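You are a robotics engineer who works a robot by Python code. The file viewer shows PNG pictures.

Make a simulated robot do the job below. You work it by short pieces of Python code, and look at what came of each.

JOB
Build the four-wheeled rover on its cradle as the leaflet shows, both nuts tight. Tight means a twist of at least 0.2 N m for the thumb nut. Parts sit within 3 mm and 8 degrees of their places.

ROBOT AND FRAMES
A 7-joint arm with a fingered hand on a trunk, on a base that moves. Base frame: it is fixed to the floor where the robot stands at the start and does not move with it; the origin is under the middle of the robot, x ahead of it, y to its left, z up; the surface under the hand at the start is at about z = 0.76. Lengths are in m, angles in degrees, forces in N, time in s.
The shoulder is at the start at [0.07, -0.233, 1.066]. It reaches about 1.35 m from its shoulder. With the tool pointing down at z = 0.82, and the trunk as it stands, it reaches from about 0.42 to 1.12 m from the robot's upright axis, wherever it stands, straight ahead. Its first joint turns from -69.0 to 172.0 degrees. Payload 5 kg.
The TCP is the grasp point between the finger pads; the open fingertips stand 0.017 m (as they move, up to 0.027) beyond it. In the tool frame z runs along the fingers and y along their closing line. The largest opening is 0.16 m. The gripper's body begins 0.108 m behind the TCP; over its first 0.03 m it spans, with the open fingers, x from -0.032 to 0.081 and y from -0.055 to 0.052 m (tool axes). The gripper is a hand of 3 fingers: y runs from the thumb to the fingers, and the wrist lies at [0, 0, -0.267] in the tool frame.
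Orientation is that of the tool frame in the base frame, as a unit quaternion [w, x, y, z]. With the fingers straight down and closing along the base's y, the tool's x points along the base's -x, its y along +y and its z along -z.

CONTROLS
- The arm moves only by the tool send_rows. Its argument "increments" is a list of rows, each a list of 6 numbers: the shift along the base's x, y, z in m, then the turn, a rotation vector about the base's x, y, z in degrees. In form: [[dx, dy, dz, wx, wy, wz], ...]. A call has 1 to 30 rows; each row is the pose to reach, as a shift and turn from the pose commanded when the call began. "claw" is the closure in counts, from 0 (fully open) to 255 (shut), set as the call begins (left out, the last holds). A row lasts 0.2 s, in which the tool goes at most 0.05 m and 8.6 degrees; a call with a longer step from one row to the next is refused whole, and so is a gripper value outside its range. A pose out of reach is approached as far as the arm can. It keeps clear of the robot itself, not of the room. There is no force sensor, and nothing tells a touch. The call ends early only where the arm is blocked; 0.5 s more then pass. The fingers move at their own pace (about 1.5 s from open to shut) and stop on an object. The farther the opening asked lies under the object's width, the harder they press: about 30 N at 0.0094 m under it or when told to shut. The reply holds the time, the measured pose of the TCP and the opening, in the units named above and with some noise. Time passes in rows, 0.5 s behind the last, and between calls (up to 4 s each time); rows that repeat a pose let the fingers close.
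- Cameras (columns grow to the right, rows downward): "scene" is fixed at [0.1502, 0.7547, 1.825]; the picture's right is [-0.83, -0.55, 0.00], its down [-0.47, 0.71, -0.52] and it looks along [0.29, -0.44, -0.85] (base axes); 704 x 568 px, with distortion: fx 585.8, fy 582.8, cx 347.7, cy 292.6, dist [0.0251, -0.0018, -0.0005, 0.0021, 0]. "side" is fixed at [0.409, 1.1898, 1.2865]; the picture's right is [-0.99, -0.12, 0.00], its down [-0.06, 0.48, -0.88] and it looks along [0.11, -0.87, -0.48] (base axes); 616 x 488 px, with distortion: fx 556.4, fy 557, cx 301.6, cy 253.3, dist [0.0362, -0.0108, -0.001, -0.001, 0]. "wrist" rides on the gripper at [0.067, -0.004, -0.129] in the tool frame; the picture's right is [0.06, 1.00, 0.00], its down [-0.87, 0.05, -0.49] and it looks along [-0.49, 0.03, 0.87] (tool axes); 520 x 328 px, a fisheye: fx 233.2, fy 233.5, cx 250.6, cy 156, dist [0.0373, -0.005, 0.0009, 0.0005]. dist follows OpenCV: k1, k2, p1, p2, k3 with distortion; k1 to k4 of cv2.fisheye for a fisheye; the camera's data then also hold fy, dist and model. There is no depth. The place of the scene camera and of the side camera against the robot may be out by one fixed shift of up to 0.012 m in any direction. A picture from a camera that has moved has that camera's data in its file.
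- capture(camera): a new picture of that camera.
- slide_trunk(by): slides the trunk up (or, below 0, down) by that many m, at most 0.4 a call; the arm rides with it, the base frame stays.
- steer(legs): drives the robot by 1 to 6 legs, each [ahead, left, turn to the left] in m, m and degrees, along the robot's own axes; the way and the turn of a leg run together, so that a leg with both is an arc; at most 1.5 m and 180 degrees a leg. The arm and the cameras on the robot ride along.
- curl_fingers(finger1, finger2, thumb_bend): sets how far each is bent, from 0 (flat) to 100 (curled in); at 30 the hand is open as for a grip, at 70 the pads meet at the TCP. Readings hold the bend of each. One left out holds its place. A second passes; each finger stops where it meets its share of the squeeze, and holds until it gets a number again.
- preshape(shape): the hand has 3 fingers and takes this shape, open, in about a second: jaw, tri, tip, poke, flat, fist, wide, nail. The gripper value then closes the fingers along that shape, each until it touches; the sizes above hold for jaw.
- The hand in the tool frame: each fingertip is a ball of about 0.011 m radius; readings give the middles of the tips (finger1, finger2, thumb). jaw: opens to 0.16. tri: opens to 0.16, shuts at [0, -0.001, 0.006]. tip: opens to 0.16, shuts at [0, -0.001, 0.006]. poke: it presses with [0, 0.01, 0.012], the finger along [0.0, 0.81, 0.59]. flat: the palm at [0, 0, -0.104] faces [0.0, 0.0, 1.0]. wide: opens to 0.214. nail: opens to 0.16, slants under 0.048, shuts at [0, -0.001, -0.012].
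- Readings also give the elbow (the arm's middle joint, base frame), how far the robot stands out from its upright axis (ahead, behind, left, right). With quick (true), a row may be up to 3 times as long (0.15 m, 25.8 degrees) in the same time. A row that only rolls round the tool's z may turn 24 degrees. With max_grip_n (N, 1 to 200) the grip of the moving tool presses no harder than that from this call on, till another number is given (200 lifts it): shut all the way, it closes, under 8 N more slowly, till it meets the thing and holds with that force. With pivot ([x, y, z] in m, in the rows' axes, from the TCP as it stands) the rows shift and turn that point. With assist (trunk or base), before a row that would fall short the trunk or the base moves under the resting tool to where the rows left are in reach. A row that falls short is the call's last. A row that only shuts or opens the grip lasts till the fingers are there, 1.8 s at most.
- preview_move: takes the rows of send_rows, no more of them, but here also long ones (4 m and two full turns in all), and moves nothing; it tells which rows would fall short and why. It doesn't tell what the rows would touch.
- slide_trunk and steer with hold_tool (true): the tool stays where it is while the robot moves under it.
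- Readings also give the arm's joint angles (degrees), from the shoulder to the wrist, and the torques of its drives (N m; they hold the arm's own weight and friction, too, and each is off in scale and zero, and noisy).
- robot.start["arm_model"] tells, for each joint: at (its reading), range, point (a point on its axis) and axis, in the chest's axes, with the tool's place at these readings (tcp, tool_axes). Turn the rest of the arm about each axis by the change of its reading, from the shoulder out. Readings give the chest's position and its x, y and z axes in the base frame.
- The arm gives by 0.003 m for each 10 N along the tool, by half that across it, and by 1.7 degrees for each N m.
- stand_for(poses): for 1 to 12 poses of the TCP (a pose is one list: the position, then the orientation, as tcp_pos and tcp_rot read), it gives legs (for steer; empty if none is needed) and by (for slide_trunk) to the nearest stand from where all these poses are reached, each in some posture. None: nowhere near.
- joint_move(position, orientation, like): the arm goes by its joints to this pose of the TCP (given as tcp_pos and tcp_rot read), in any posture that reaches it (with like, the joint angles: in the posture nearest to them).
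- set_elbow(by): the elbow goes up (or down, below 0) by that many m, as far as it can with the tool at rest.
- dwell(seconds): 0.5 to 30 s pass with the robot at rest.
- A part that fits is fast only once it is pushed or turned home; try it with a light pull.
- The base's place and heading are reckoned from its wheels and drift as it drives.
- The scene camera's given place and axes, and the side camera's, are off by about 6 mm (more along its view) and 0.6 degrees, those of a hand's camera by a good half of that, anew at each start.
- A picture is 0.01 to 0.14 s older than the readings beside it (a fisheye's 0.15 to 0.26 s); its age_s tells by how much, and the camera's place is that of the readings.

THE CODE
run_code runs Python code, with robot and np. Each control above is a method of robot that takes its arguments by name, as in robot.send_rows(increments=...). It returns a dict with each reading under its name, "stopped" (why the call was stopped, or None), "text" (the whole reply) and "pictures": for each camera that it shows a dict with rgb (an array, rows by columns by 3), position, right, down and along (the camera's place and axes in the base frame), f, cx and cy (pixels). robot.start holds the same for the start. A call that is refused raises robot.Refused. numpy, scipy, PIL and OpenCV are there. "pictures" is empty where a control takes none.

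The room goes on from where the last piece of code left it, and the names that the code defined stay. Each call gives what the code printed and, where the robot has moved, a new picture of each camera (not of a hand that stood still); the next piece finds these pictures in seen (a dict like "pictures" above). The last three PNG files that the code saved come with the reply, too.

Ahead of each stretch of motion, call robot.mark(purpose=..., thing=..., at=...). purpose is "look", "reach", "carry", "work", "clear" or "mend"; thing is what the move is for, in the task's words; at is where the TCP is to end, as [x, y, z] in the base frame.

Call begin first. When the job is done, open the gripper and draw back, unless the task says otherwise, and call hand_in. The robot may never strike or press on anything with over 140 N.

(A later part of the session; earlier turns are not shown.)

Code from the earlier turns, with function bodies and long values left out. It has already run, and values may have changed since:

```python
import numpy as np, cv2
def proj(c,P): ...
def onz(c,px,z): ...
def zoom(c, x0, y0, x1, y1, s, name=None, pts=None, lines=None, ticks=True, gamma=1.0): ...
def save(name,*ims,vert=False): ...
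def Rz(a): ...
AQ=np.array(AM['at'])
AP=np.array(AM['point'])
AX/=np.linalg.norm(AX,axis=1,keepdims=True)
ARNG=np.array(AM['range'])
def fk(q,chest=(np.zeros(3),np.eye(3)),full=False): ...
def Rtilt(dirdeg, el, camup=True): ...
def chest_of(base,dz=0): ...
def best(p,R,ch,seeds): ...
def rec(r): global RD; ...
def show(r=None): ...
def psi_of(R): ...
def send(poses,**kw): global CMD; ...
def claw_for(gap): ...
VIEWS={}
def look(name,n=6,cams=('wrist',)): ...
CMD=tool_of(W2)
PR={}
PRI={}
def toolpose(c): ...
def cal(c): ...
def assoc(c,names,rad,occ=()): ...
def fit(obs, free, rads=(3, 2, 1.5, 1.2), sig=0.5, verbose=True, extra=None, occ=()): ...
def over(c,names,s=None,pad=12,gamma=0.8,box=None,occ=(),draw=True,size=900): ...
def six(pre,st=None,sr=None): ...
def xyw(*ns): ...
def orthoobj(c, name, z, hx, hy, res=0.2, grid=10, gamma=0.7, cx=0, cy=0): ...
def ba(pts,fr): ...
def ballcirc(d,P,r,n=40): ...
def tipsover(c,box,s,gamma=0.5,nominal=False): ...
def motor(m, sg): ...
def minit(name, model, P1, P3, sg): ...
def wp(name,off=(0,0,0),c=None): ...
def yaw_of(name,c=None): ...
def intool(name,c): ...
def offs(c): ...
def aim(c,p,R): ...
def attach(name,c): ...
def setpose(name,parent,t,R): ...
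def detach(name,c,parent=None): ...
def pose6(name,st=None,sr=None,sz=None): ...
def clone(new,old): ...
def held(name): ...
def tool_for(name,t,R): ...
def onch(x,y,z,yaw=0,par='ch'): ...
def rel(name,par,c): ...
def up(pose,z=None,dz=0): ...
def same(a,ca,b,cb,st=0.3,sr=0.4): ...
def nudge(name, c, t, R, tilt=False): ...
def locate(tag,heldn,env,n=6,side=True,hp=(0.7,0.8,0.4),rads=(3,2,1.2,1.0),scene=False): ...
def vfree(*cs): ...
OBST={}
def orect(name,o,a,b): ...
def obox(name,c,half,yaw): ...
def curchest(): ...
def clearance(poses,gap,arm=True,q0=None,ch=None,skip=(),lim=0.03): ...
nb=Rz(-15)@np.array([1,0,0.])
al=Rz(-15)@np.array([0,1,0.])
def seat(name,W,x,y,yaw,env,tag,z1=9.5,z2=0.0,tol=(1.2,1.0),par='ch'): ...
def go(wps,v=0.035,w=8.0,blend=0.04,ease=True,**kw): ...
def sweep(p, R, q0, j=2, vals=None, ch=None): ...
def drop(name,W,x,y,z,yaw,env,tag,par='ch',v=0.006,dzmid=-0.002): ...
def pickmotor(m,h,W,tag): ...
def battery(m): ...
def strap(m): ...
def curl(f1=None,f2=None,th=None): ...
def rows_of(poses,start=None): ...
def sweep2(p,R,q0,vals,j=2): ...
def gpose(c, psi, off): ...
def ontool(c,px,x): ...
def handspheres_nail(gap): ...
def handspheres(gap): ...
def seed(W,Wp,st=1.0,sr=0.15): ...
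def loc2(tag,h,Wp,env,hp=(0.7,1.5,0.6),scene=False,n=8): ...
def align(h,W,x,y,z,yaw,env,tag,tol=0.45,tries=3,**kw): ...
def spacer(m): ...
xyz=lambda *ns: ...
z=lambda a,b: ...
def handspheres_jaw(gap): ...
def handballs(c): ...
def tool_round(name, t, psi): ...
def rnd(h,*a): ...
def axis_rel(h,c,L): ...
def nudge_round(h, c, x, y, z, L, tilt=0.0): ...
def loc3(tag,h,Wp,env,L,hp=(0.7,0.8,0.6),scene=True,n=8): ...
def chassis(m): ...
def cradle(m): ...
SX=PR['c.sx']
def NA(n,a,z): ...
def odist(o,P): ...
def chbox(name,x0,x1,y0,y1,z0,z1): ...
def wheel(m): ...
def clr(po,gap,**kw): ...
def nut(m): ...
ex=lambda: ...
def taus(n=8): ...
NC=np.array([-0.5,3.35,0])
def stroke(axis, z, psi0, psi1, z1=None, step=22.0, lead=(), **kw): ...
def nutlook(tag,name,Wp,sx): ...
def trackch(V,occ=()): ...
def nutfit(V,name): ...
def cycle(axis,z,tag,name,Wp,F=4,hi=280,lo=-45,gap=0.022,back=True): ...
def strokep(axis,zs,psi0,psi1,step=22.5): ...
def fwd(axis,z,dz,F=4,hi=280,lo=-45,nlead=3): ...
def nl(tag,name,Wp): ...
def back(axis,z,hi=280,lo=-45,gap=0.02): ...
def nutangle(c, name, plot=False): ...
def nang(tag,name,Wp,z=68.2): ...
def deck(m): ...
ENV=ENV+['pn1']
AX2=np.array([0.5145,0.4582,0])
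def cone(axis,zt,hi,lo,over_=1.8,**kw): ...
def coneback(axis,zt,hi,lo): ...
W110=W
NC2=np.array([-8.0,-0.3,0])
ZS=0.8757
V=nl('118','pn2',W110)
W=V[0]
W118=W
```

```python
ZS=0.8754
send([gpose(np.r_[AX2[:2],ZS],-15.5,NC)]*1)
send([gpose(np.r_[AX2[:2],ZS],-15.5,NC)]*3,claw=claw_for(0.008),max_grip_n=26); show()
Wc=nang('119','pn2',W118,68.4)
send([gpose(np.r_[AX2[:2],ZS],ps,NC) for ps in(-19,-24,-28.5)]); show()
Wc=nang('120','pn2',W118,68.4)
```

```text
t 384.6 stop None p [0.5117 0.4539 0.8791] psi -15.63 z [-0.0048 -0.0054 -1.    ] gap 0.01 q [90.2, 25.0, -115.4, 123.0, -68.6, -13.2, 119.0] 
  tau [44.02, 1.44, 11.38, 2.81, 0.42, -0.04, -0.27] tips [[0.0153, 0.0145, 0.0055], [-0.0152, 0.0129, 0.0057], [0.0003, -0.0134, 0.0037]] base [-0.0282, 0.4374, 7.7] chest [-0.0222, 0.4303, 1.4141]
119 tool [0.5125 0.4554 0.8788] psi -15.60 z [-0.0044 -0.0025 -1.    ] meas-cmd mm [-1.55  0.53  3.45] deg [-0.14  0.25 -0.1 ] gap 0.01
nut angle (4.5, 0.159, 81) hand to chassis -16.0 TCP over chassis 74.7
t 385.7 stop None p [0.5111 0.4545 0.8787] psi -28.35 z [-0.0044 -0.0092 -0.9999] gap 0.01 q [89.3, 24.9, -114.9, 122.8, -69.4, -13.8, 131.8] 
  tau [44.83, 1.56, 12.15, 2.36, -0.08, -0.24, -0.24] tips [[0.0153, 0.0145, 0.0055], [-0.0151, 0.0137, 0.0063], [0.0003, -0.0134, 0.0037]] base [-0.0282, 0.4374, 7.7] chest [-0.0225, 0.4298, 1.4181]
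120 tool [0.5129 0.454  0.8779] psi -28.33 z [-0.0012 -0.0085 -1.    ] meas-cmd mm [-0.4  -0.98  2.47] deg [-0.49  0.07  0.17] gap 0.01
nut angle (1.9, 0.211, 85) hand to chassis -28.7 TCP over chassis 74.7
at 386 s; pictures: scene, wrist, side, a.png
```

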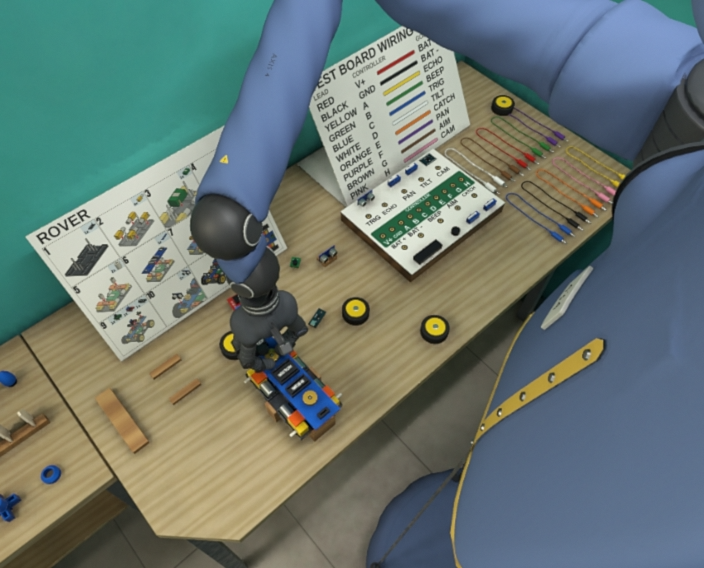

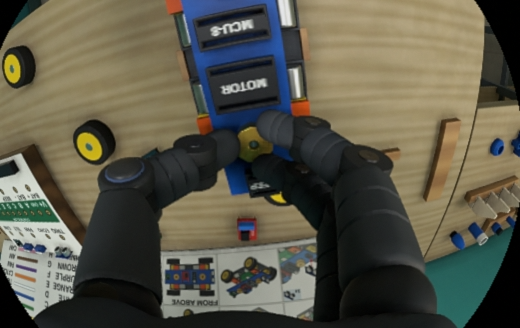

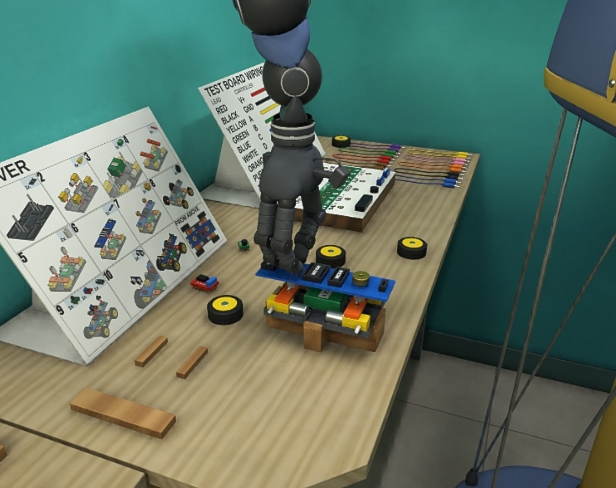

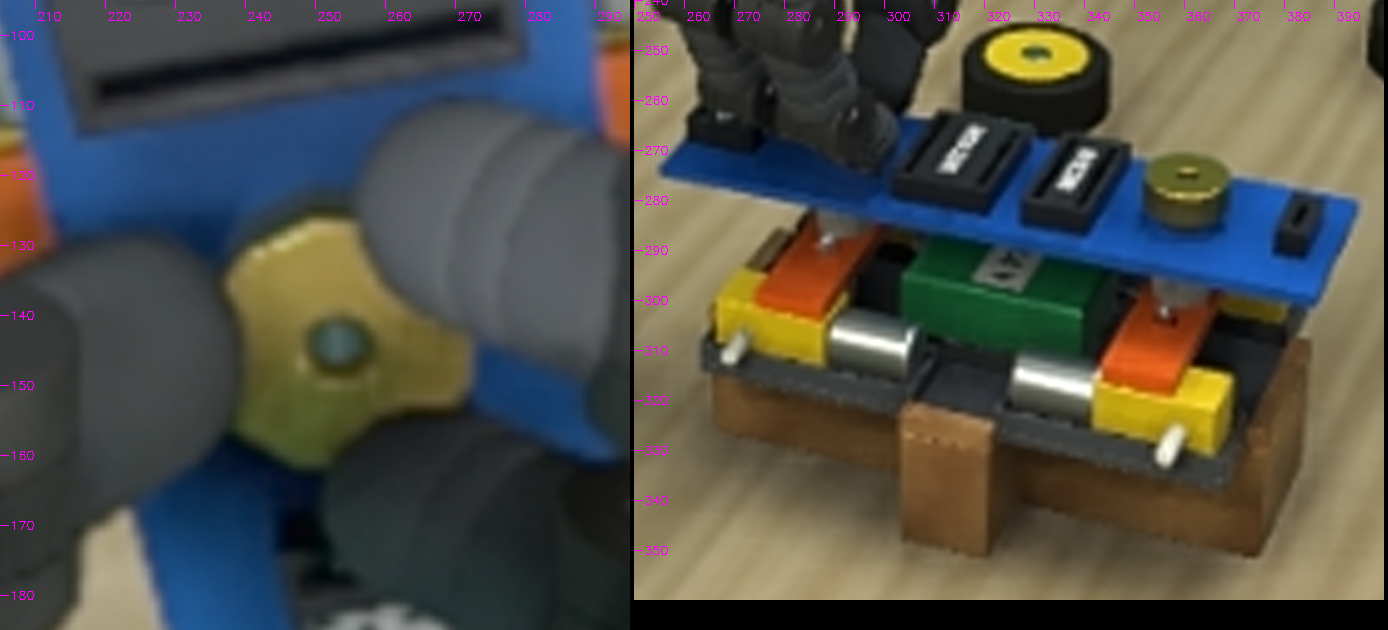

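```python
def nutstrip(tags,name='pn2'):
    ims=[]
    for n in tags:
        c=VIEWS[n+'wr']; clone('tmp',name); PR['tmp.z']=68.4
        fit([(c,ENV)],vfree(c),rads=(4,3,2,1.2),verbose=False,occ=[name])
        for k in 'xyz': PRI['tmp.'+k]=(PR['tmp.'+k],1.0 if k!='z' else 0.05)
        fit([(c,['tmp'])],xyz('tmp'),rads=(3,2,1.2),verbose=False)
        im=orthoobj(c,'tmp',0,17,17,res=0.07,grid=0,gamma=0.7); cv2.putText(im,n+' %s'%(nutangle(c,'tmp'),),(5,20),0,0.6,(255,255,255),1)
        for a in range(0,360,30): cv2.line(im,(int(243+190*np.cos(np.radians(a))),int(243-190*np.sin(np.radians(a)))),(int(243+215*np.cos(np.radians(a))),int(243-215*np.sin(np.radians(a)))),(255,0,0),1)
        ims.append(im); print(n,'TCP %.1f'%(toolpose(c)[0][2]*1e3-PR['ch.z']),'psi %.1f'%psi_of(toolpose(c)[1]),np.round(intool('tmp',c)[0],1))
    return ims
ims=nutstrip(['115','116','117','118','119','120']); save('a.png',*ims[:3]); save('b.png',*ims[3:])
```

```text
115 TCP 73.4 psi -6.6 [-7.8 -0.3 -5.1]
116 TCP 73.0 psi -6.1 [-7.7 -2.6 -4.6]
117 TCP 72.5 psi -30.0 [-6.2 -1.5 -4.1]
118 TCP 76.7 psi -15.6 [-1.3  2.7 -8.3]
119 TCP 74.8 psi -16.0 [-0.6  4.  -6.4]
120 TCP 74.7 psi -28.6 [-0.7  3.9 -6.3]
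at 386 s; pictures: a.png, b.png
```

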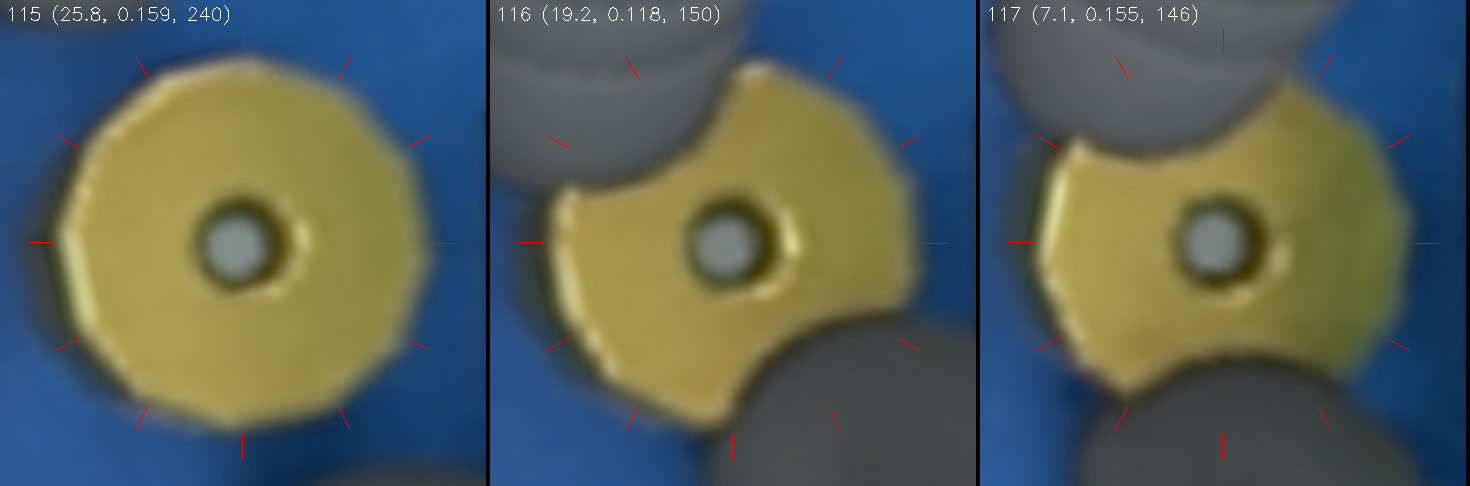

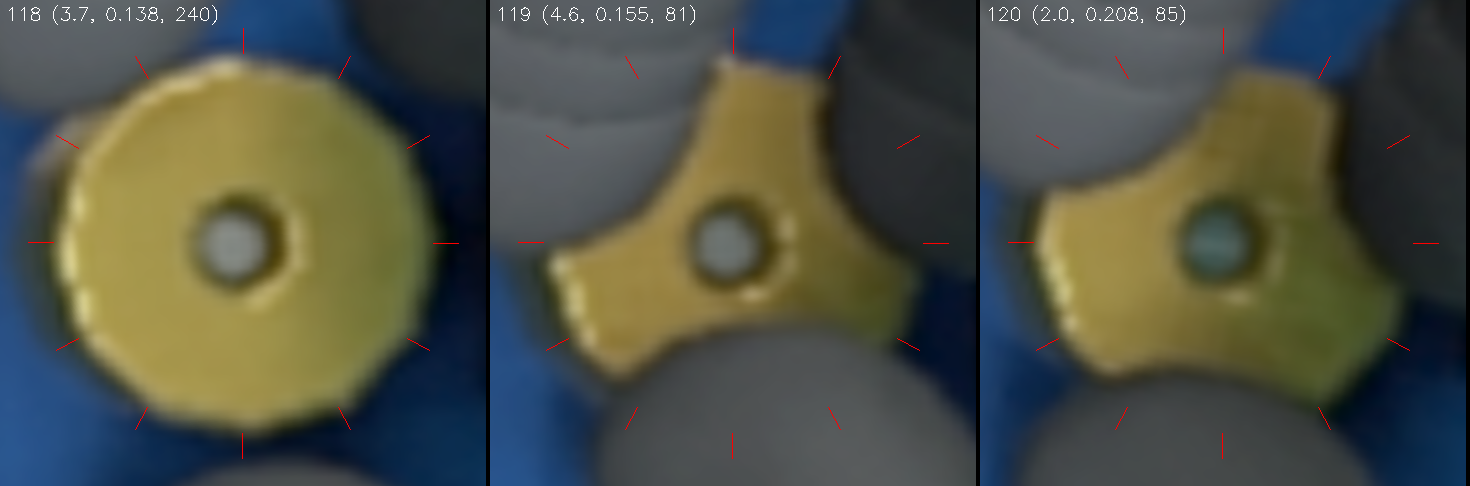

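```python
send([gpose(np.r_[AX2[:2],ZS],ps,NC) for ps in(-32,-35)]); show()
Wc=nang('121','pn2',W118,68.4)
send([gpose(np.r_[AX2[:2],z],ps,NC) for z,ps in((0.878,-35),(0.881,-35),(0.8845,-35),(0.886,-33),(0.886,-27),(0.886,-19),(0.886,-15.5),(0.886,-15.5))],claw=claw_for(0.0235)); show()
V=look('122',8,('wrist','side','scene')); W=V[0]; seed(W,W118,1.5)
fit([(W,ENV)],vfree(W),rads=(4,3,2,1.2),verbose=False,occ=['pn2']); trackch(V,['pn2']); nutfit(V,'pn2')
ims=nutstrip(['118','121','122']); save('b.png',*ims)
```

```text
t 386.6 stop None p [0.5102 0.4554 0.8783] psi -34.55 z [-0.0031 -0.0032 -1.    ] gap 0.0095 q [88.8, 25.2, -114.2, 122.8, -69.7, -14.0, 137.8] 
  tau [45.37, 3.2, 12.53, 1.4, -0.42, -0.69, -0.14] tips [[0.0154, 0.0128, 0.0055], [-0.0155, 0.013, 0.0062], [-0.0002, -0.0143, 0.0035]] base [-0.0282, 0.4374, 7.7] chest [-0.0225, 0.4298, 1.4181]
121 tool [0.5118 0.4551 0.8787] psi -34.70 z [-0.0029 -0.0028 -1.    ] meas-cmd mm [-1.17 -0.04  3.33] deg [-0.16  0.17  0.3 ] gap 0.0095
nut angle (0.9, 0.164, 84) hand to chassis -34.8 TCP over chassis 74.0
t 388.5 stop None p [0.5126 0.4539 0.8872] psi -15.63 z [-0.002   0.0003 -1.    ] gap 0.0229 q [90.4, 25.3, -114.8, 123.5, -69.1, -13.2, 119.3] 
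  tau [47.22, 2.37, 14.57, 3.0, -0.12, -0.08, -0.17] tips [[0.015, 0.0207, 0.0063], [-0.0151, 0.0233, 0.0063], [0.0002, -0.0245, 0.0055]] base [-0.0281, 0.4374, 7.7] chest [-0.0227, 0.4304, 1.4182]
122 tool [0.5133 0.455  0.8882] psi -15.64 z [ 0.0003  0.0009 -1.    ] meas-cmd mm [-0.76  0.21  2.21] deg [ 0.05 -0.02 -0.14] gap 0.0229
122wr n474 med0.29 | 122si n890 med0.22 | 122sc n830 med0.28
ch.x 462.72(0.08), ch.y 473.06(0.09), ch.yaw -14.40(0.08), pd.x -0.04(0.10), pd.y 0.08(0.12), pd.yaw 0.32(0.10)
122wr n61 med0.27 | 122si n23 med0.22 | 122sc n52 med0.19
pn2.x 53.71(0.19), pn2.y -0.14(0.08), pn2.z 68.07(0.41)
in tool [ -0.24   3.49 -15.52] TCP over chassis 83.59 offs [-0.13  1.32  1.21]
118 TCP 76.7 psi -15.2 [-1.4  2.7 -8.3]
121 TCP 74.0 psi -34.3 [-0.3  3.4 -5.5]
122 TCP 83.6 psi -15.8 [ -0.4   3.5 -15.2]
at 389 s; pictures: scene, wrist, side, a.png, b.png
```

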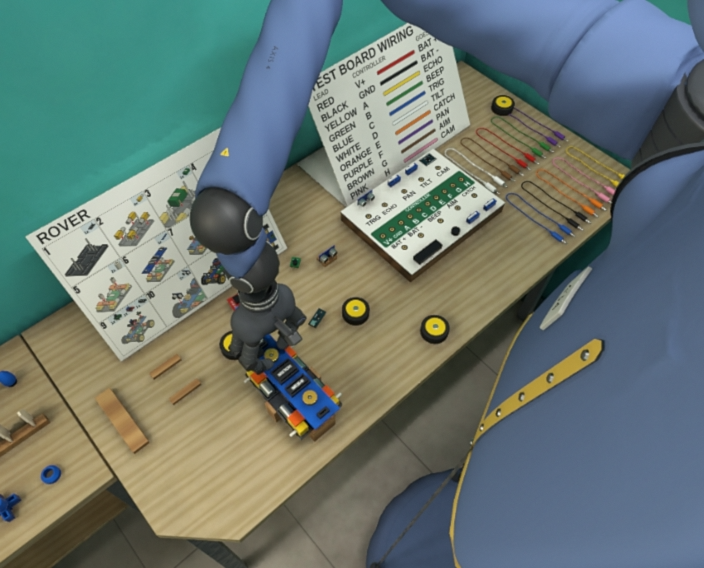

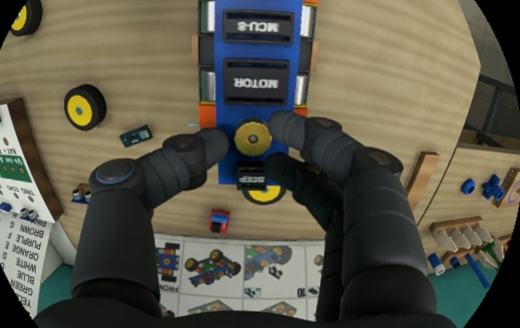

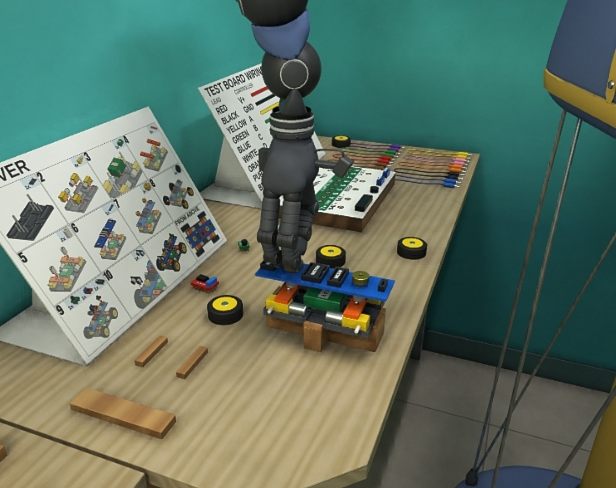

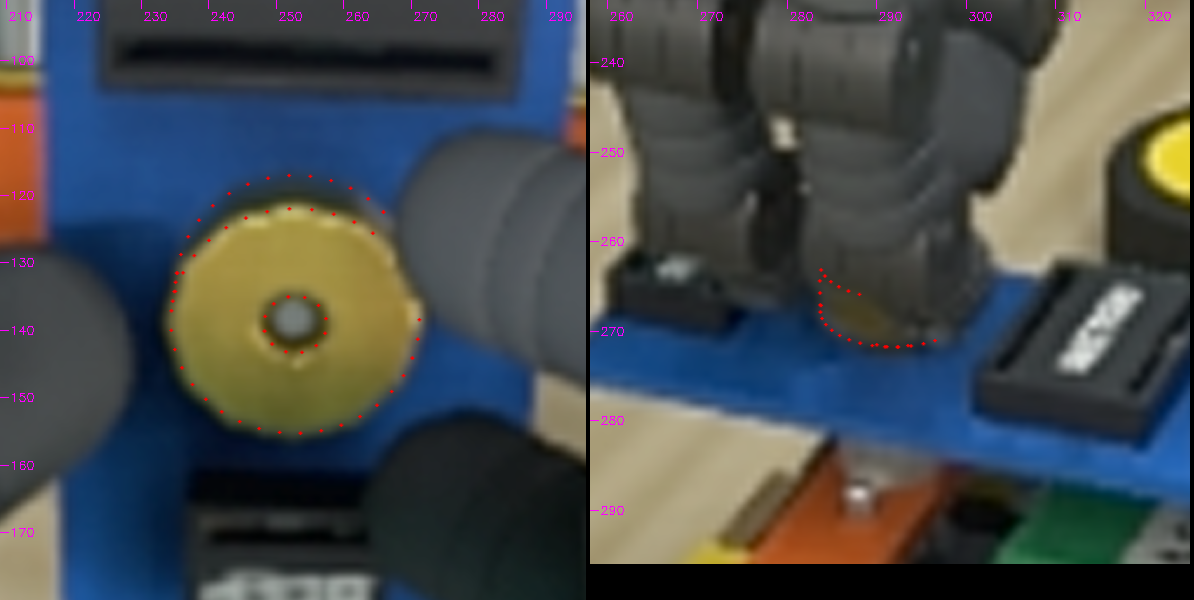

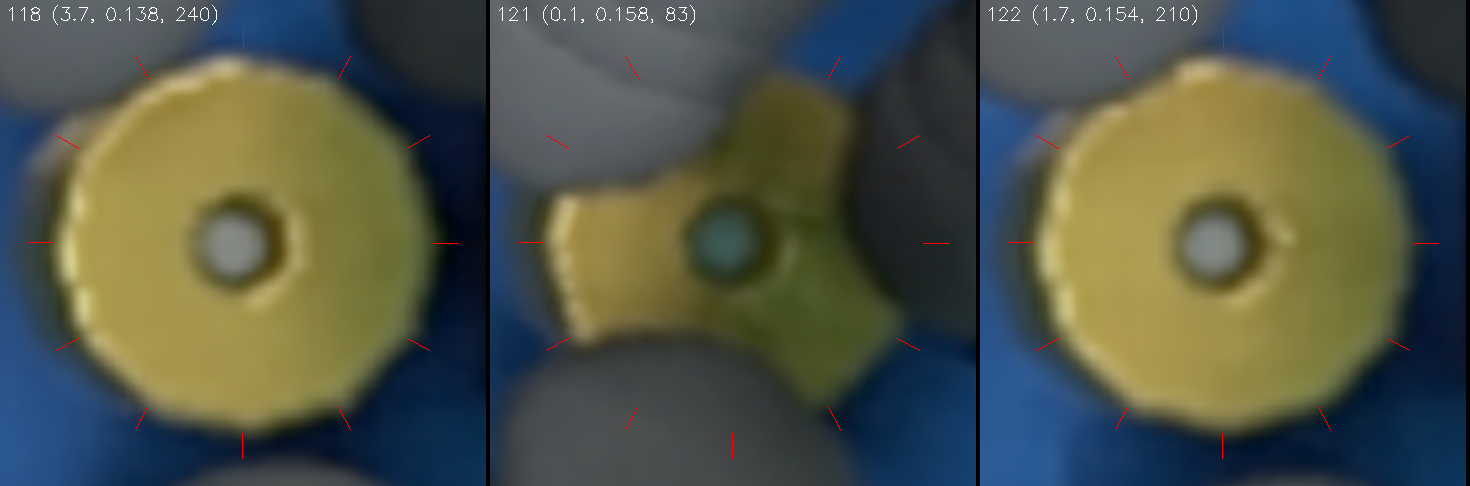

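```python
W122=W; ZS=0.8750
go([gpose(np.r_[AX2[:2],ZS],-15.5,NC)],v=0.006)
send([gpose(np.r_[AX2[:2],ZS],ps,NC) for ps in(-15.5,-15.5,-15.5,-15.5,-34)],claw=claw_for(0.008),max_grip_n=26); show()
Wc=nang('123','pn2',W118,68.4)
send([gpose(np.r_[AX2[:2],z],ps,NC) for z,ps in((0.877,-34),(0.881,-34),(0.885,-34),(0.887,-34),(0.887,-34))],claw=claw_for(0.0235)); show()
V=look('124',8,('wrist','side','scene')); W=V[0]; seed(W,W122,1.5)
fit([(W,ENV)],vfree(W),rads=(4,3,2,1.2),verbose=False,occ=['pn2']); trackch(V,['pn2']); nutfit(V,'pn2')
ims=nutstrip(['122','123','124']); save('b.png',*ims)
```

```text
t 391.5 stop None p [0.5108 0.4564 0.878 ] psi -33.46 z [ 0.  0. -1.] gap 0.0155 q [88.7, 25.3, -114.4, 122.9, -69.4, -14.5, 136.5] 
  tau [50.2, 3.21, 14.9, -0.57, -0.72, -1.84, 0.14] tips [[0.0152, 0.0145, 0.0049], [-0.015, 0.0188, 0.0064], [0.001, -0.0175, 0.0037]] base [-0.0283, 0.4375, 7.7] chest [-0.0231, 0.4312, 1.4213]
123 tool [0.5107 0.457  0.8765] psi -33.47 z [ 0.0009  0.0007 -1.    ] meas-cmd mm [-2.3   1.89  1.53] deg [ 0.04 -0.05  0.53] gap 0.0155
nut angle (17.2, 0.283, 37) hand to chassis -33.1 TCP over chassis 74.6
t 392.9 stop None p [0.5099 0.4552 0.8897] psi -33.97 z [ 0.  0. -1.] gap 0.0224 q [89.5, 25.6, -113.7, 123.7, -70.2, -13.6, 137.8] 
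  tau [47.45, 1.78, 14.14, 3.19, -0.22, -0.23, -0.28] tips [[0.0155, 0.0224, 0.0059], [-0.0149, 0.0226, 0.0076], [0.0001, -0.0239, 0.0053]] base [-0.0281, 0.4374, 7.7] chest [-0.023, 0.4305, 1.4195]
124 tool [0.5121 0.454  0.8882] psi -33.94 z [ 0.003   0.0014 -1.    ] meas-cmd mm [-0.9  -1.1   1.23] deg [ 0.08 -0.17  0.06] gap 0.0224
124wr n497 med0.29 | 124si n889 med0.23 | 124sc n814 med0.27
ch.x 462.43(0.08), ch.y 472.58(0.09), ch.yaw -15.32(0.08), pd.x 0.14(0.10), pd.y 0.11(0.11), pd.yaw 0.26(0.09)
124wr n61 med0.26 | 124si n37 med0.30 | 124sc n1 med0.11
pn2.x 53.67(0.17), pn2.y -0.01(0.10), pn2.z 68.40(0.39)
in tool [ -0.11   2.99 -16.47] TCP over chassis 84.87 offs [-0.48  0.72  1.48]
122 TCP 83.5 psi -16.2 [ -0.5   3.5 -15.1]
123 TCP 73.0 psi -32.9 [ 1.6  2.6 -4.6]
124 TCP 84.9 psi -34.0 [ -0.1   3.  -16.5]
at 393 s; pictures: scene, wrist, side, a.png, b.png
```

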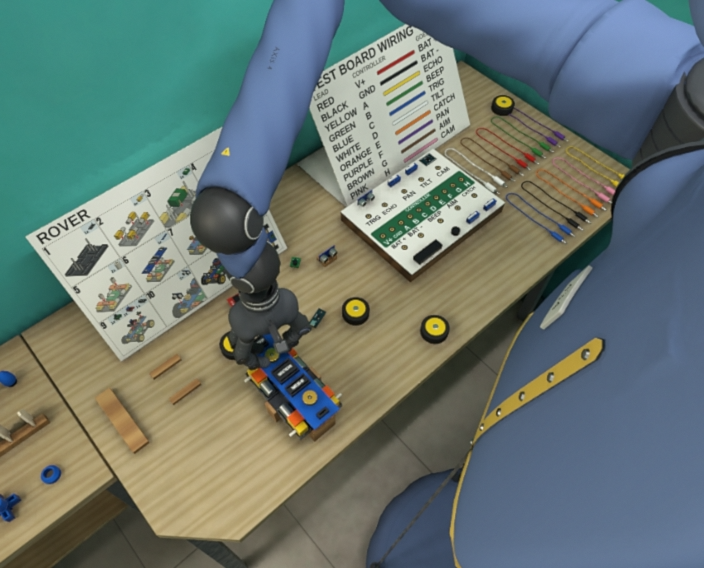

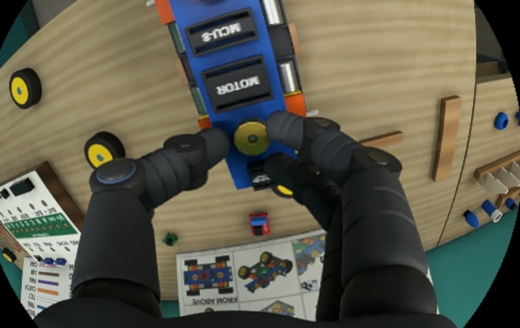

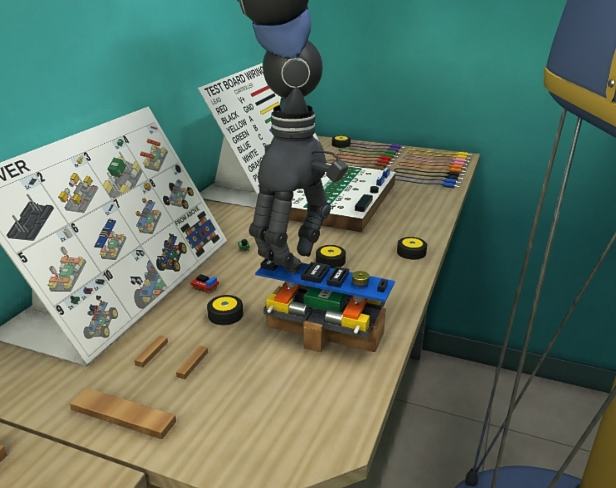

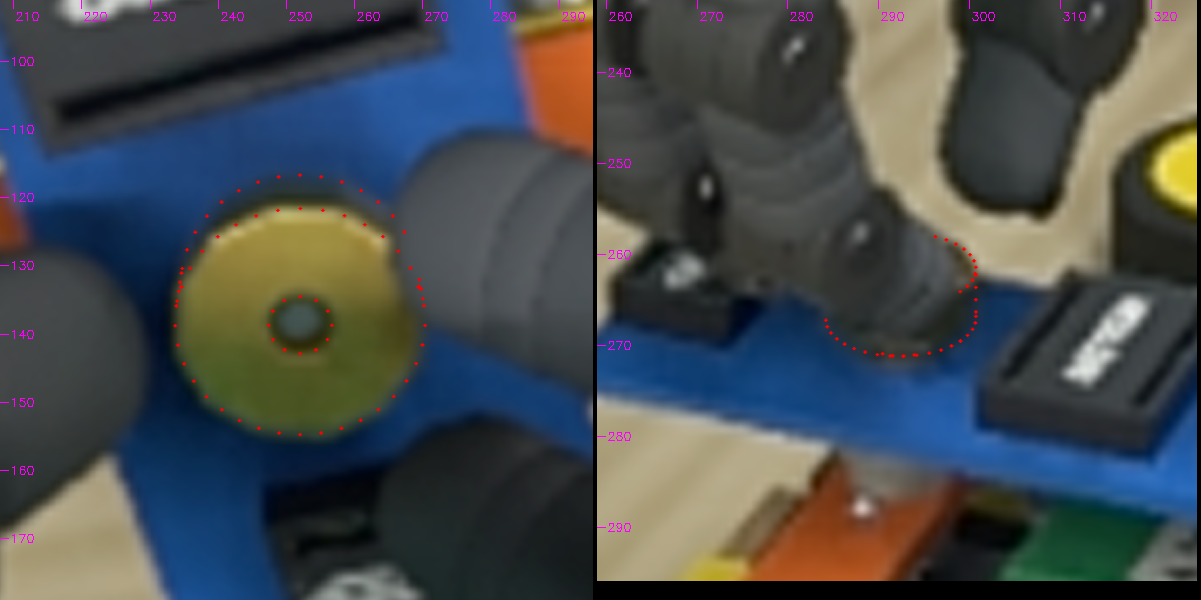

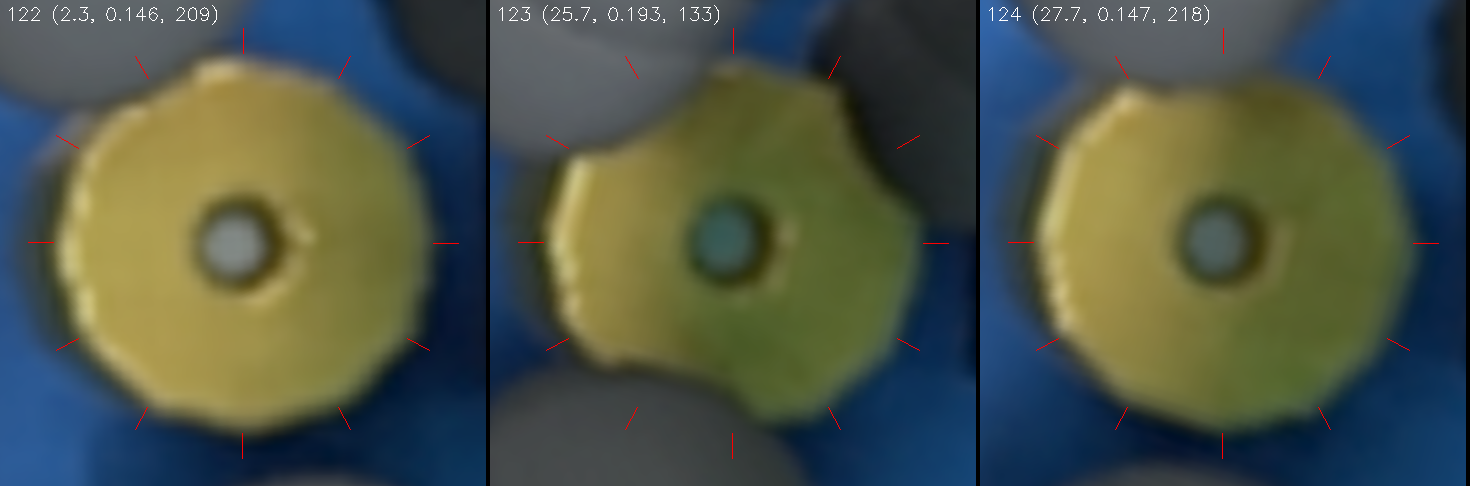

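```python
W124=W; ENV=ENV+['pn2']; PR['pn2.z']=68.4; PR['pn2.x']=SX; PR['pn2.y']=0
OBST['stud2']=('c',onch(SX,0,61.5)[0],0.013,0.0075)
print(RD['stands out'],RD['trunk travel left (down, up)'],RD['robot x, y, heading'])
print(robot.start['text'][:1500])
def floormap(c,x0=-1.2,x1=1.0,y0=-0.3,y1=2.4,z=0.0,res=0.004):
    d=cal(c); xs=np.arange(x1,x0,-res); ys=np.arange(y1,y0,-res); X,Y=np.meshgrid(xs,ys,indexing='ij'); P=np.stack([X,Y,np.full_like(X,z)],-1)
    uv=proj(d,P).astype(np.float32); im=cv2.remap((255*(c['rgb']/255.)**0.6).astype(np.uint8),uv[...,0],uv[...,1],cv2.INTER_LINEAR)
    if c['cam']!='wrist': im[((P-d['position'])@d['along'])<0.1]=0
    for x in np.arange(np.ceil(x0/0.2)*0.2,x1,0.2): r=int((x1-x)/res); cv2.line(im,(0,r),(12,r),(0,255,255),1); cv2.putText(im,'%.1f'%x,(14,r+4),0,0.4,(255,0,255),1)
    for y in np.arange(np.ceil(y0/0.2)*0.2,y1,0.2): r=int((y1-y)/res); cv2.line(im,(r,0),(r,12),(0,255,255),1); cv2.putText(im,'%.1f'%y,(r-10,24),0,0.4,(255,0,255),1)
    cv2.putText(im,c['name'],(50,60),0,0.7,(255,255,0),2); return im
print([(n,int(psi_of(toolpose(c)[1])),round(toolpose(c)[0][2],2)) for n,c in VIEWS.items() if n.endswith('wr') and 90<psi_of(toolpose(c)[1])%360<240])
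save('a.png',floormap(VIEWS['54wr']),floormap(VIEWS['95wr']))
save('b.png',floormap(VIEWS['71wr']),floormap(VIEWS['88wr']))
save('c.png',zoom(VIEWS['54wr'],0,150,520,328,2.8,gamma=0.6),zoom(VIEWS['95wr'],0,150,520,328,2.8,gamma=0.6),vert=True)
```

```text
[0.678, 0.28, 0.28, 0.538] [-0.81, 0.13] [-0.0281, 0.4374, 7.7]
clock: 0.0
tcp_pos: [0.6863, -0.1072, 1.0451]
tcp_rot: [0.0, 0.0, 1.0, 0.001]
finger_gap: 0.1599
shape: jaw
bend: [30.0, 30.0, 30.0]
fingertips: [[0.015, 0.0896, 0.0066], [-0.0146, 0.0902, 0.0068], [0.0008, -0.0917, 0.0052]]
joint angles: [133.3, 29.0, -108.6, 106.3, -83.7, 36.6, 73.1]
joint torques: [43.41, -3.28, 13.88, -10.48, -0.14, -0.23, -0.24]
elbow: [0.4478, -0.4717, 1.4063]
trunk travel left (down, up): [-0.456, 0.484]
robot x, y, heading: [-0.0052, 0.0064, 0.0]
stands out: [0.747, 0.28, 0.28, 0.566]
chest position: [0.0046, -0.0032, 1.0654]
chest axes: [[1.0, 0.0, -0.0041], [0.0, 1.0, 0.0032], [0.0041, -0.0032, 1.0]]
[('11wr', 109, np.float64(0.82)), ('12wr', 110, np.float64(0.78)), ('43wr', 100, np.float64(0.79)), ('44wr', 100, np.float64(0.76)), ('45wr', 100, np.float64(0.8)), ('54wr', 117, np.float64(0.9)), ('55wr', 117, np.float64(0.89)), ('56wr', 117, np.float64(0.89)), ('57wr', 117, np.float64(0.88)), ('58wr', 117, np.float64(0.85)), ('71wr', 99, np.float64(0.82)), ('72wr', 100, np.float64(0.78)), ('73wr', 100, np.float64(0.78)), ('95wr', -173, np.float64(0.82)), ('96wr', -172, np.float64(0.78)), ('97wr', -172, np.float64(0.78))]
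at 393 s; pictures: a.png, b.png, c.png
```

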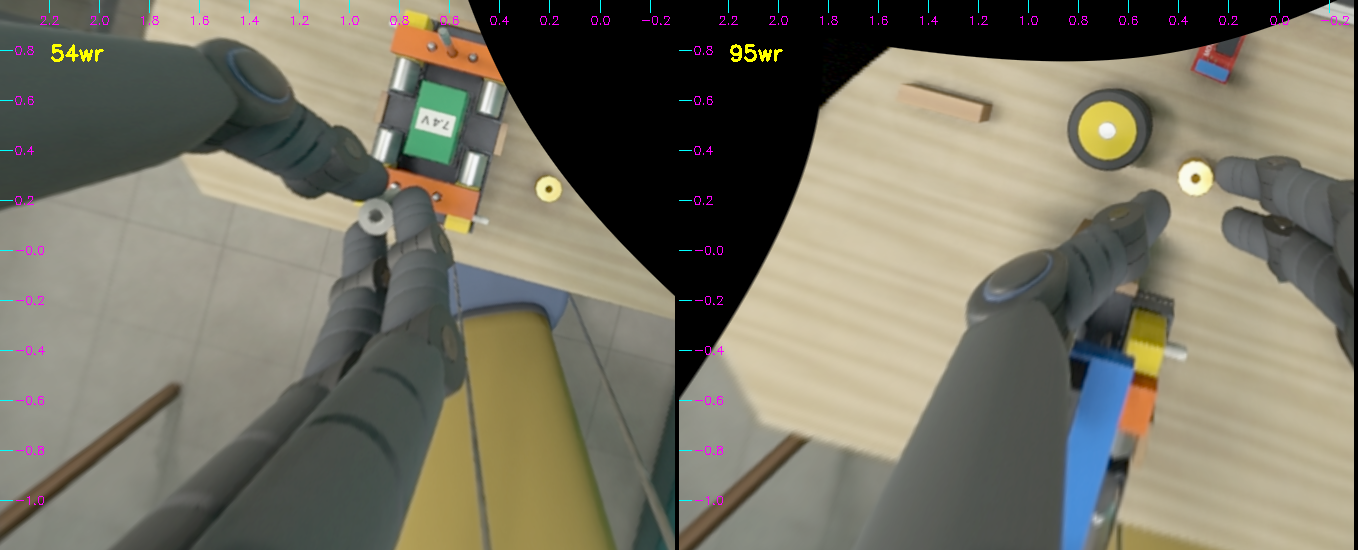

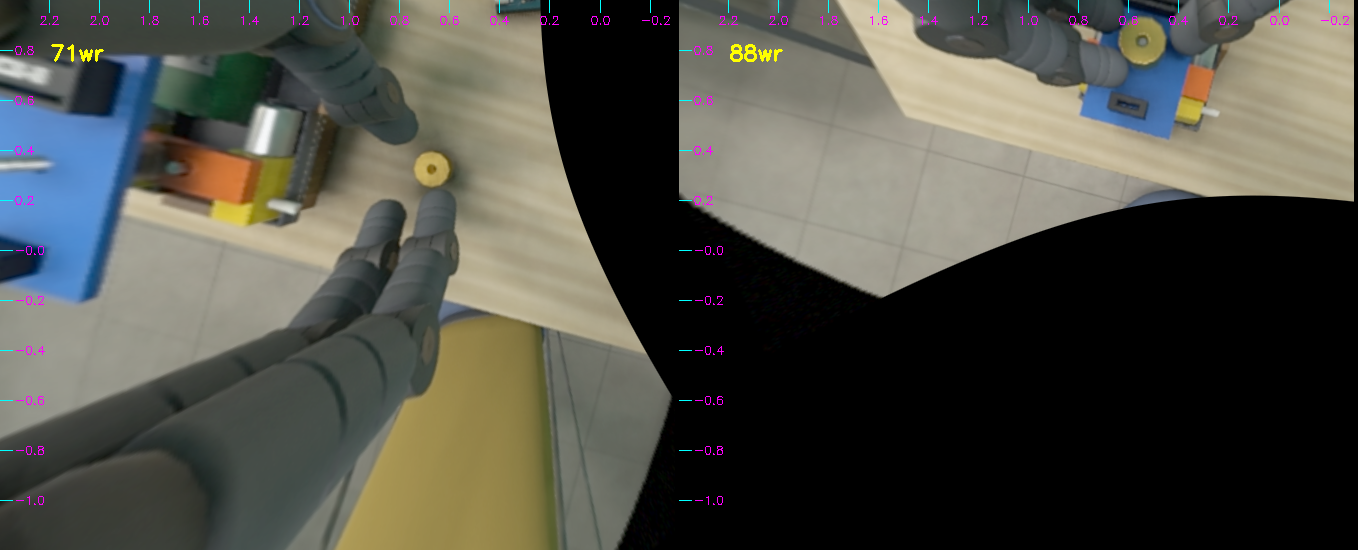

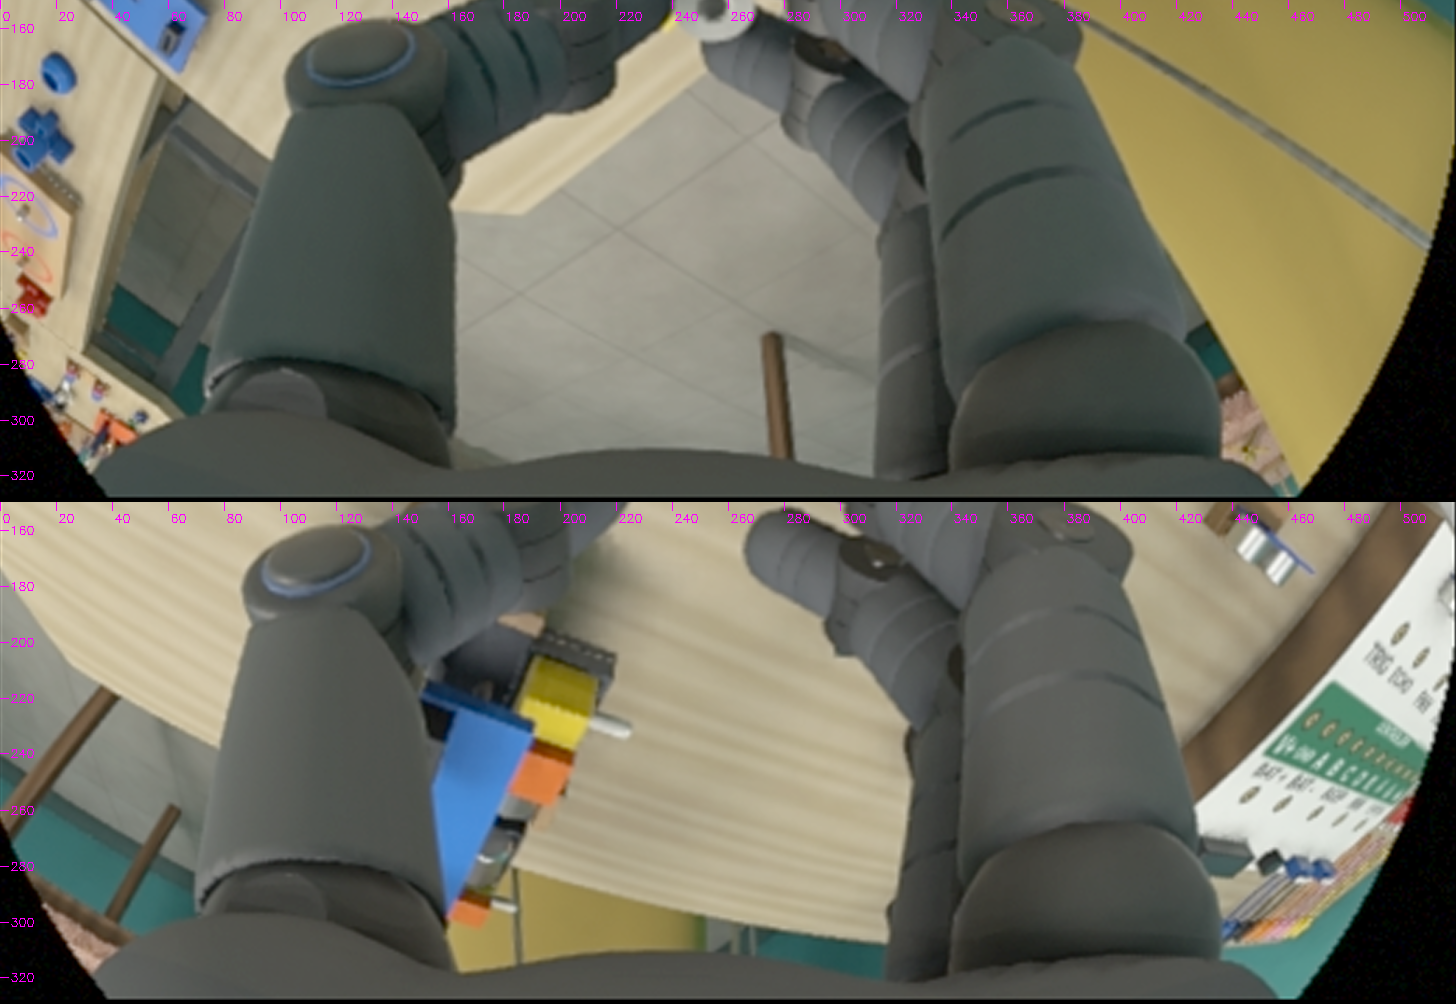

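```python
S=VIEWS['124sc']
for px in((158,536),(239,541),(112,481),(0,556),(22,335),(600,250)):
    p=onz(cal(S),px,0.7607); print(px,np.round(p,3),'nb %.3f al %.3f'%(p@nb,p@al))
for c,px in((VIEWS['54wr'],(276,269)),(VIEWS['95wr'],(62,259))):
    p=onz(cal(c),px,0); print('leg',np.round(p,3),'nb %.3f al %.3f'%(p@nb,p@al))
print(AP,AX,AQ)
def mountpose(side,xs,yc=62,el=13,z=11.5):
    # side +1 left, -1 right; the tool at the wheel's middle
    c=onch(xs,side*yc,z)[0]; R=Rtilt(yaw_of('ch')-side*90,el); return c-R[:,2]*0.006+R[:,2]*0-np.array([0,0,0])+Rz(yaw_of('ch'))@np.array([0,side*0.006,0]),R
rng=np.random.default_rng(0)
def seeds(n): return [rng.uniform(ARNG[:,0]*0.8,ARNG[:,1]*0.8) for i in range(n)]
import time; t0=time.time()
for el in(13,):
  for base in[(-0.028,0.437,7.7),(-0.028,0.437,-15),(-0.1,0.45,0),(-0.15,0.45,-15),(-0.1,0.6,-15),(-0.15,0.3,0),(-0.028,0.437,-35)]:
    for dz in(0.35,0.15,-0.05):
        ch=chest_of(base,dz); out=[]
        for xs in(-68,68):
            m,q=best(*mountpose(-1,xs,el=el),ch,[[40,40,-60,110,0,60,0],[20,60,-40,120,0,60,0],[60,20,-100,120,-40,60,0]]+seeds(3)); out.append((round(m),None if q is None else np.round(q).astype(int).tolist(),None if q is None else np.round(fk(q,ch,True)[2][3],2).tolist()))
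        print(el,base,dz,out)
print(time.time()-t0)
```

```text
(158, 536) [0.508 0.799 0.761] nb 0.284 al 0.903
(239, 541) [0.389 0.73  0.761] nb 0.187 al 0.806
(112, 481) [0.639 0.777 0.761] nb 0.416 al 0.916
(0, 556) [0.703 0.965 0.761] nb 0.430 al 1.114
(22, 335) [1.003 0.669 0.761] nb 0.796 al 0.906
(600, 250) [ 0.107 -0.189  0.761] nb 0.152 al -0.155
leg [-0.551  1.689  0.   ] nb -0.969 al 1.489
leg [-1.324  1.915 -0.   ] nb -1.774 al 1.507
[[ 0.0656 -0.1419  0.0013]
 [ 0.0656 -0.2298  0.0015]
 [ 0.1724 -0.3112  0.1033]
 [ 0.4425 -0.4698  0.3438]
 [ 0.6207 -0.0833  0.3282]
 [ 0.6749 -0.1     0.253 ]
 [ 0.6753 -0.1003  0.198 ]] [[ 0.     -1.      0.0032]
 [ 0.6887 -0.0023 -0.7251]
 [ 0.6341 -0.4829  0.6039]
 [-0.5408  0.2812  0.7928]
 [ 0.764  -0.2302  0.6028]
 [ 0.2907  0.9568 -0.003 ]
 [ 0.0073 -0.0054 -1.    ]] [ 133.29   29.   -108.58  106.33  -83.71   36.58   73.11]
13 (-0.028, 0.437, 7.7) 0.35 [(22, [-15, 57, -42, 122, -9, 12, 113], [0.07, -0.24, 1.09]), (32, [-10, 51, -28, 112, -26, 17, 117], [0.1, -0.21, 1.05])]
13 (-0.028, 0.437, 7.7) 0.15 [(1, [0, 74, -53, 143, 1, 0, 127], [0.16, -0.31, 1.03]), (12, [-4, 67, -29, 132, -16, 9, 137], [0.15, -0.29, 0.98])]
13 (-0.028, 0.437, 7.7) -0.05 [(-99, None, None), (0, [13, 81, -29, 144, -13, 6, 161], [0.2, -0.32, 0.93])]
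13 (-0.028, 0.437, -15) 0.35 [(28, [6, 43, -53, 116, -33, 9, 112], [-0.05, -0.17, 0.99]), (40, [16, 38, -50, 104, -40, 15, 115], [0.04, -0.15, 0.98])]
13 (-0.028, 0.437, -15) 0.15 [(8, [5, 41, -35, 136, -47, -1, 131], [-0.05, -0.17, 0.79]), (22, [13, 31, -26, 122, -61, 4, 131], [0.04, -0.1, 0.75])]
13 (-0.028, 0.437, -15) -0.05 [(-99, None, None), (10, [40, 45, -43, 134, -44, 6, 160], [0.16, -0.25, 0.72])]
13 (-0.1, 0.45, 0) 0.35 [(29, [-2, 50, -42, 115, -24, 13, 115], [-0.02, -0.19, 1.04]), (41, [7, 44, -36, 103, -36, 18, 117], [0.05, -0.16, 1.01])]
13 (-0.1, 0.45, 0) 0.15 [(10, [-10, 33, -4, 134, -59, 1, 131], [-0.08, -0.09, 0.75]), (23, [13, 54, -33, 121, -34, 12, 137], [0.08, -0.22, 0.89])]
13 (-0.1, 0.45, 0) -0.05 [(-99, None, None), (11, [28, 59, -28, 133, -38, 9, 160], [0.14, -0.25, 0.77])]
13 (-0.15, 0.45, -15) 0.35 [(39, [15, 37, -51, 105, -39, 13, 114], [-0.08, -0.13, 0.97]), (41, [28, 32, -53, 90, -43, 20, 115], [0.02, -0.12, 0.99])]
13 (-0.15, 0.45, -15) 0.15 [(21, [12, 28, -26, 123, -62, 1, 131], [-0.08, -0.07, 0.73]), (36, [32, 35, -45, 108, -48, 12, 133], [0.04, -0.15, 0.83])]
13 (-0.15, 0.45, -15) -0.05 [(9, [35, 39, -36, 135, -51, 2, 160], [0.04, -0.19, 0.67]), (26, [44, 37, -40, 118, -51, 11, 154], [0.11, -0.18, 0.71])]
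13 (-0.1, 0.6, -15) 0.35 [(38, [12, 50, -47, 106, -39, 26, 113], [-0.1, -0.07, 1.05]), (42, [27, 45, -54, 92, -42, 32, 115], [0.01, -0.06, 1.06])]
13 (-0.1, 0.6, -15) 0.15 [(19, [12, 55, -32, 125, -44, 20, 132], [-0.11, -0.1, 0.89]), (35, [28, 49, -40, 109, -47, 26, 131], [-0.0, -0.09, 0.89])]
13 (-0.1, 0.6, -15) -0.05 [(7, [29, 63, -32, 137, -38, 21, 157], [-0.07, -0.16, 0.8]), (24, [39, 52, -33, 120, -50, 25, 152], [0.04, -0.12, 0.76])]
13 (-0.15, 0.3, 0) 0.35 [(34, [6, 34, -46, 110, -28, 1, 114], [-0.01, -0.23, 0.94]), (46, [15, 32, -42, 98, -36, 8, 116], [0.07, -0.2, 0.95])]
13 (-0.15, 0.3, 0) 0.15 [(15, [16, 40, -45, 129, -31, -11, 135], [0.06, -0.27, 0.79]), (28, [17, 30, -29, 116, -49, -4, 133], [0.1, -0.2, 0.76])]
13 (-0.15, 0.3, 0) -0.05 [(3, [40, 44, -49, 141, -36, -18, 165], [0.21, -0.3, 0.71]), (17, [38, 39, -37, 127, -46, -6, 159], [0.22, -0.27, 0.69])]
13 (-0.028, 0.437, -35) 0.35 [(36, [20, 30, -65, 108, -46, 10, 111], [-0.1, -0.1, 0.95]), (38, [31, 23, -68, 95, -46, 17, 113], [0.02, -0.11, 0.97])]
13 (-0.028, 0.437, -35) 0.15 [(16, [29, 32, -61, 128, -47, 3, 134], [-0.05, -0.16, 0.8]), (31, [36, 25, -59, 113, -51, 10, 133], [0.04, -0.15, 0.81])]
13 (-0.028, 0.437, -35) -0.05 [(4, [41, 27, -51, 140, -54, 1, 162], [0.06, -0.18, 0.65]), (20, [50, 24, -54, 124, -52, 9, 156], [0.12, -0.19, 0.69])]
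18.92080521583557
at 393 s; pictures: none, as the robot has not moved
```

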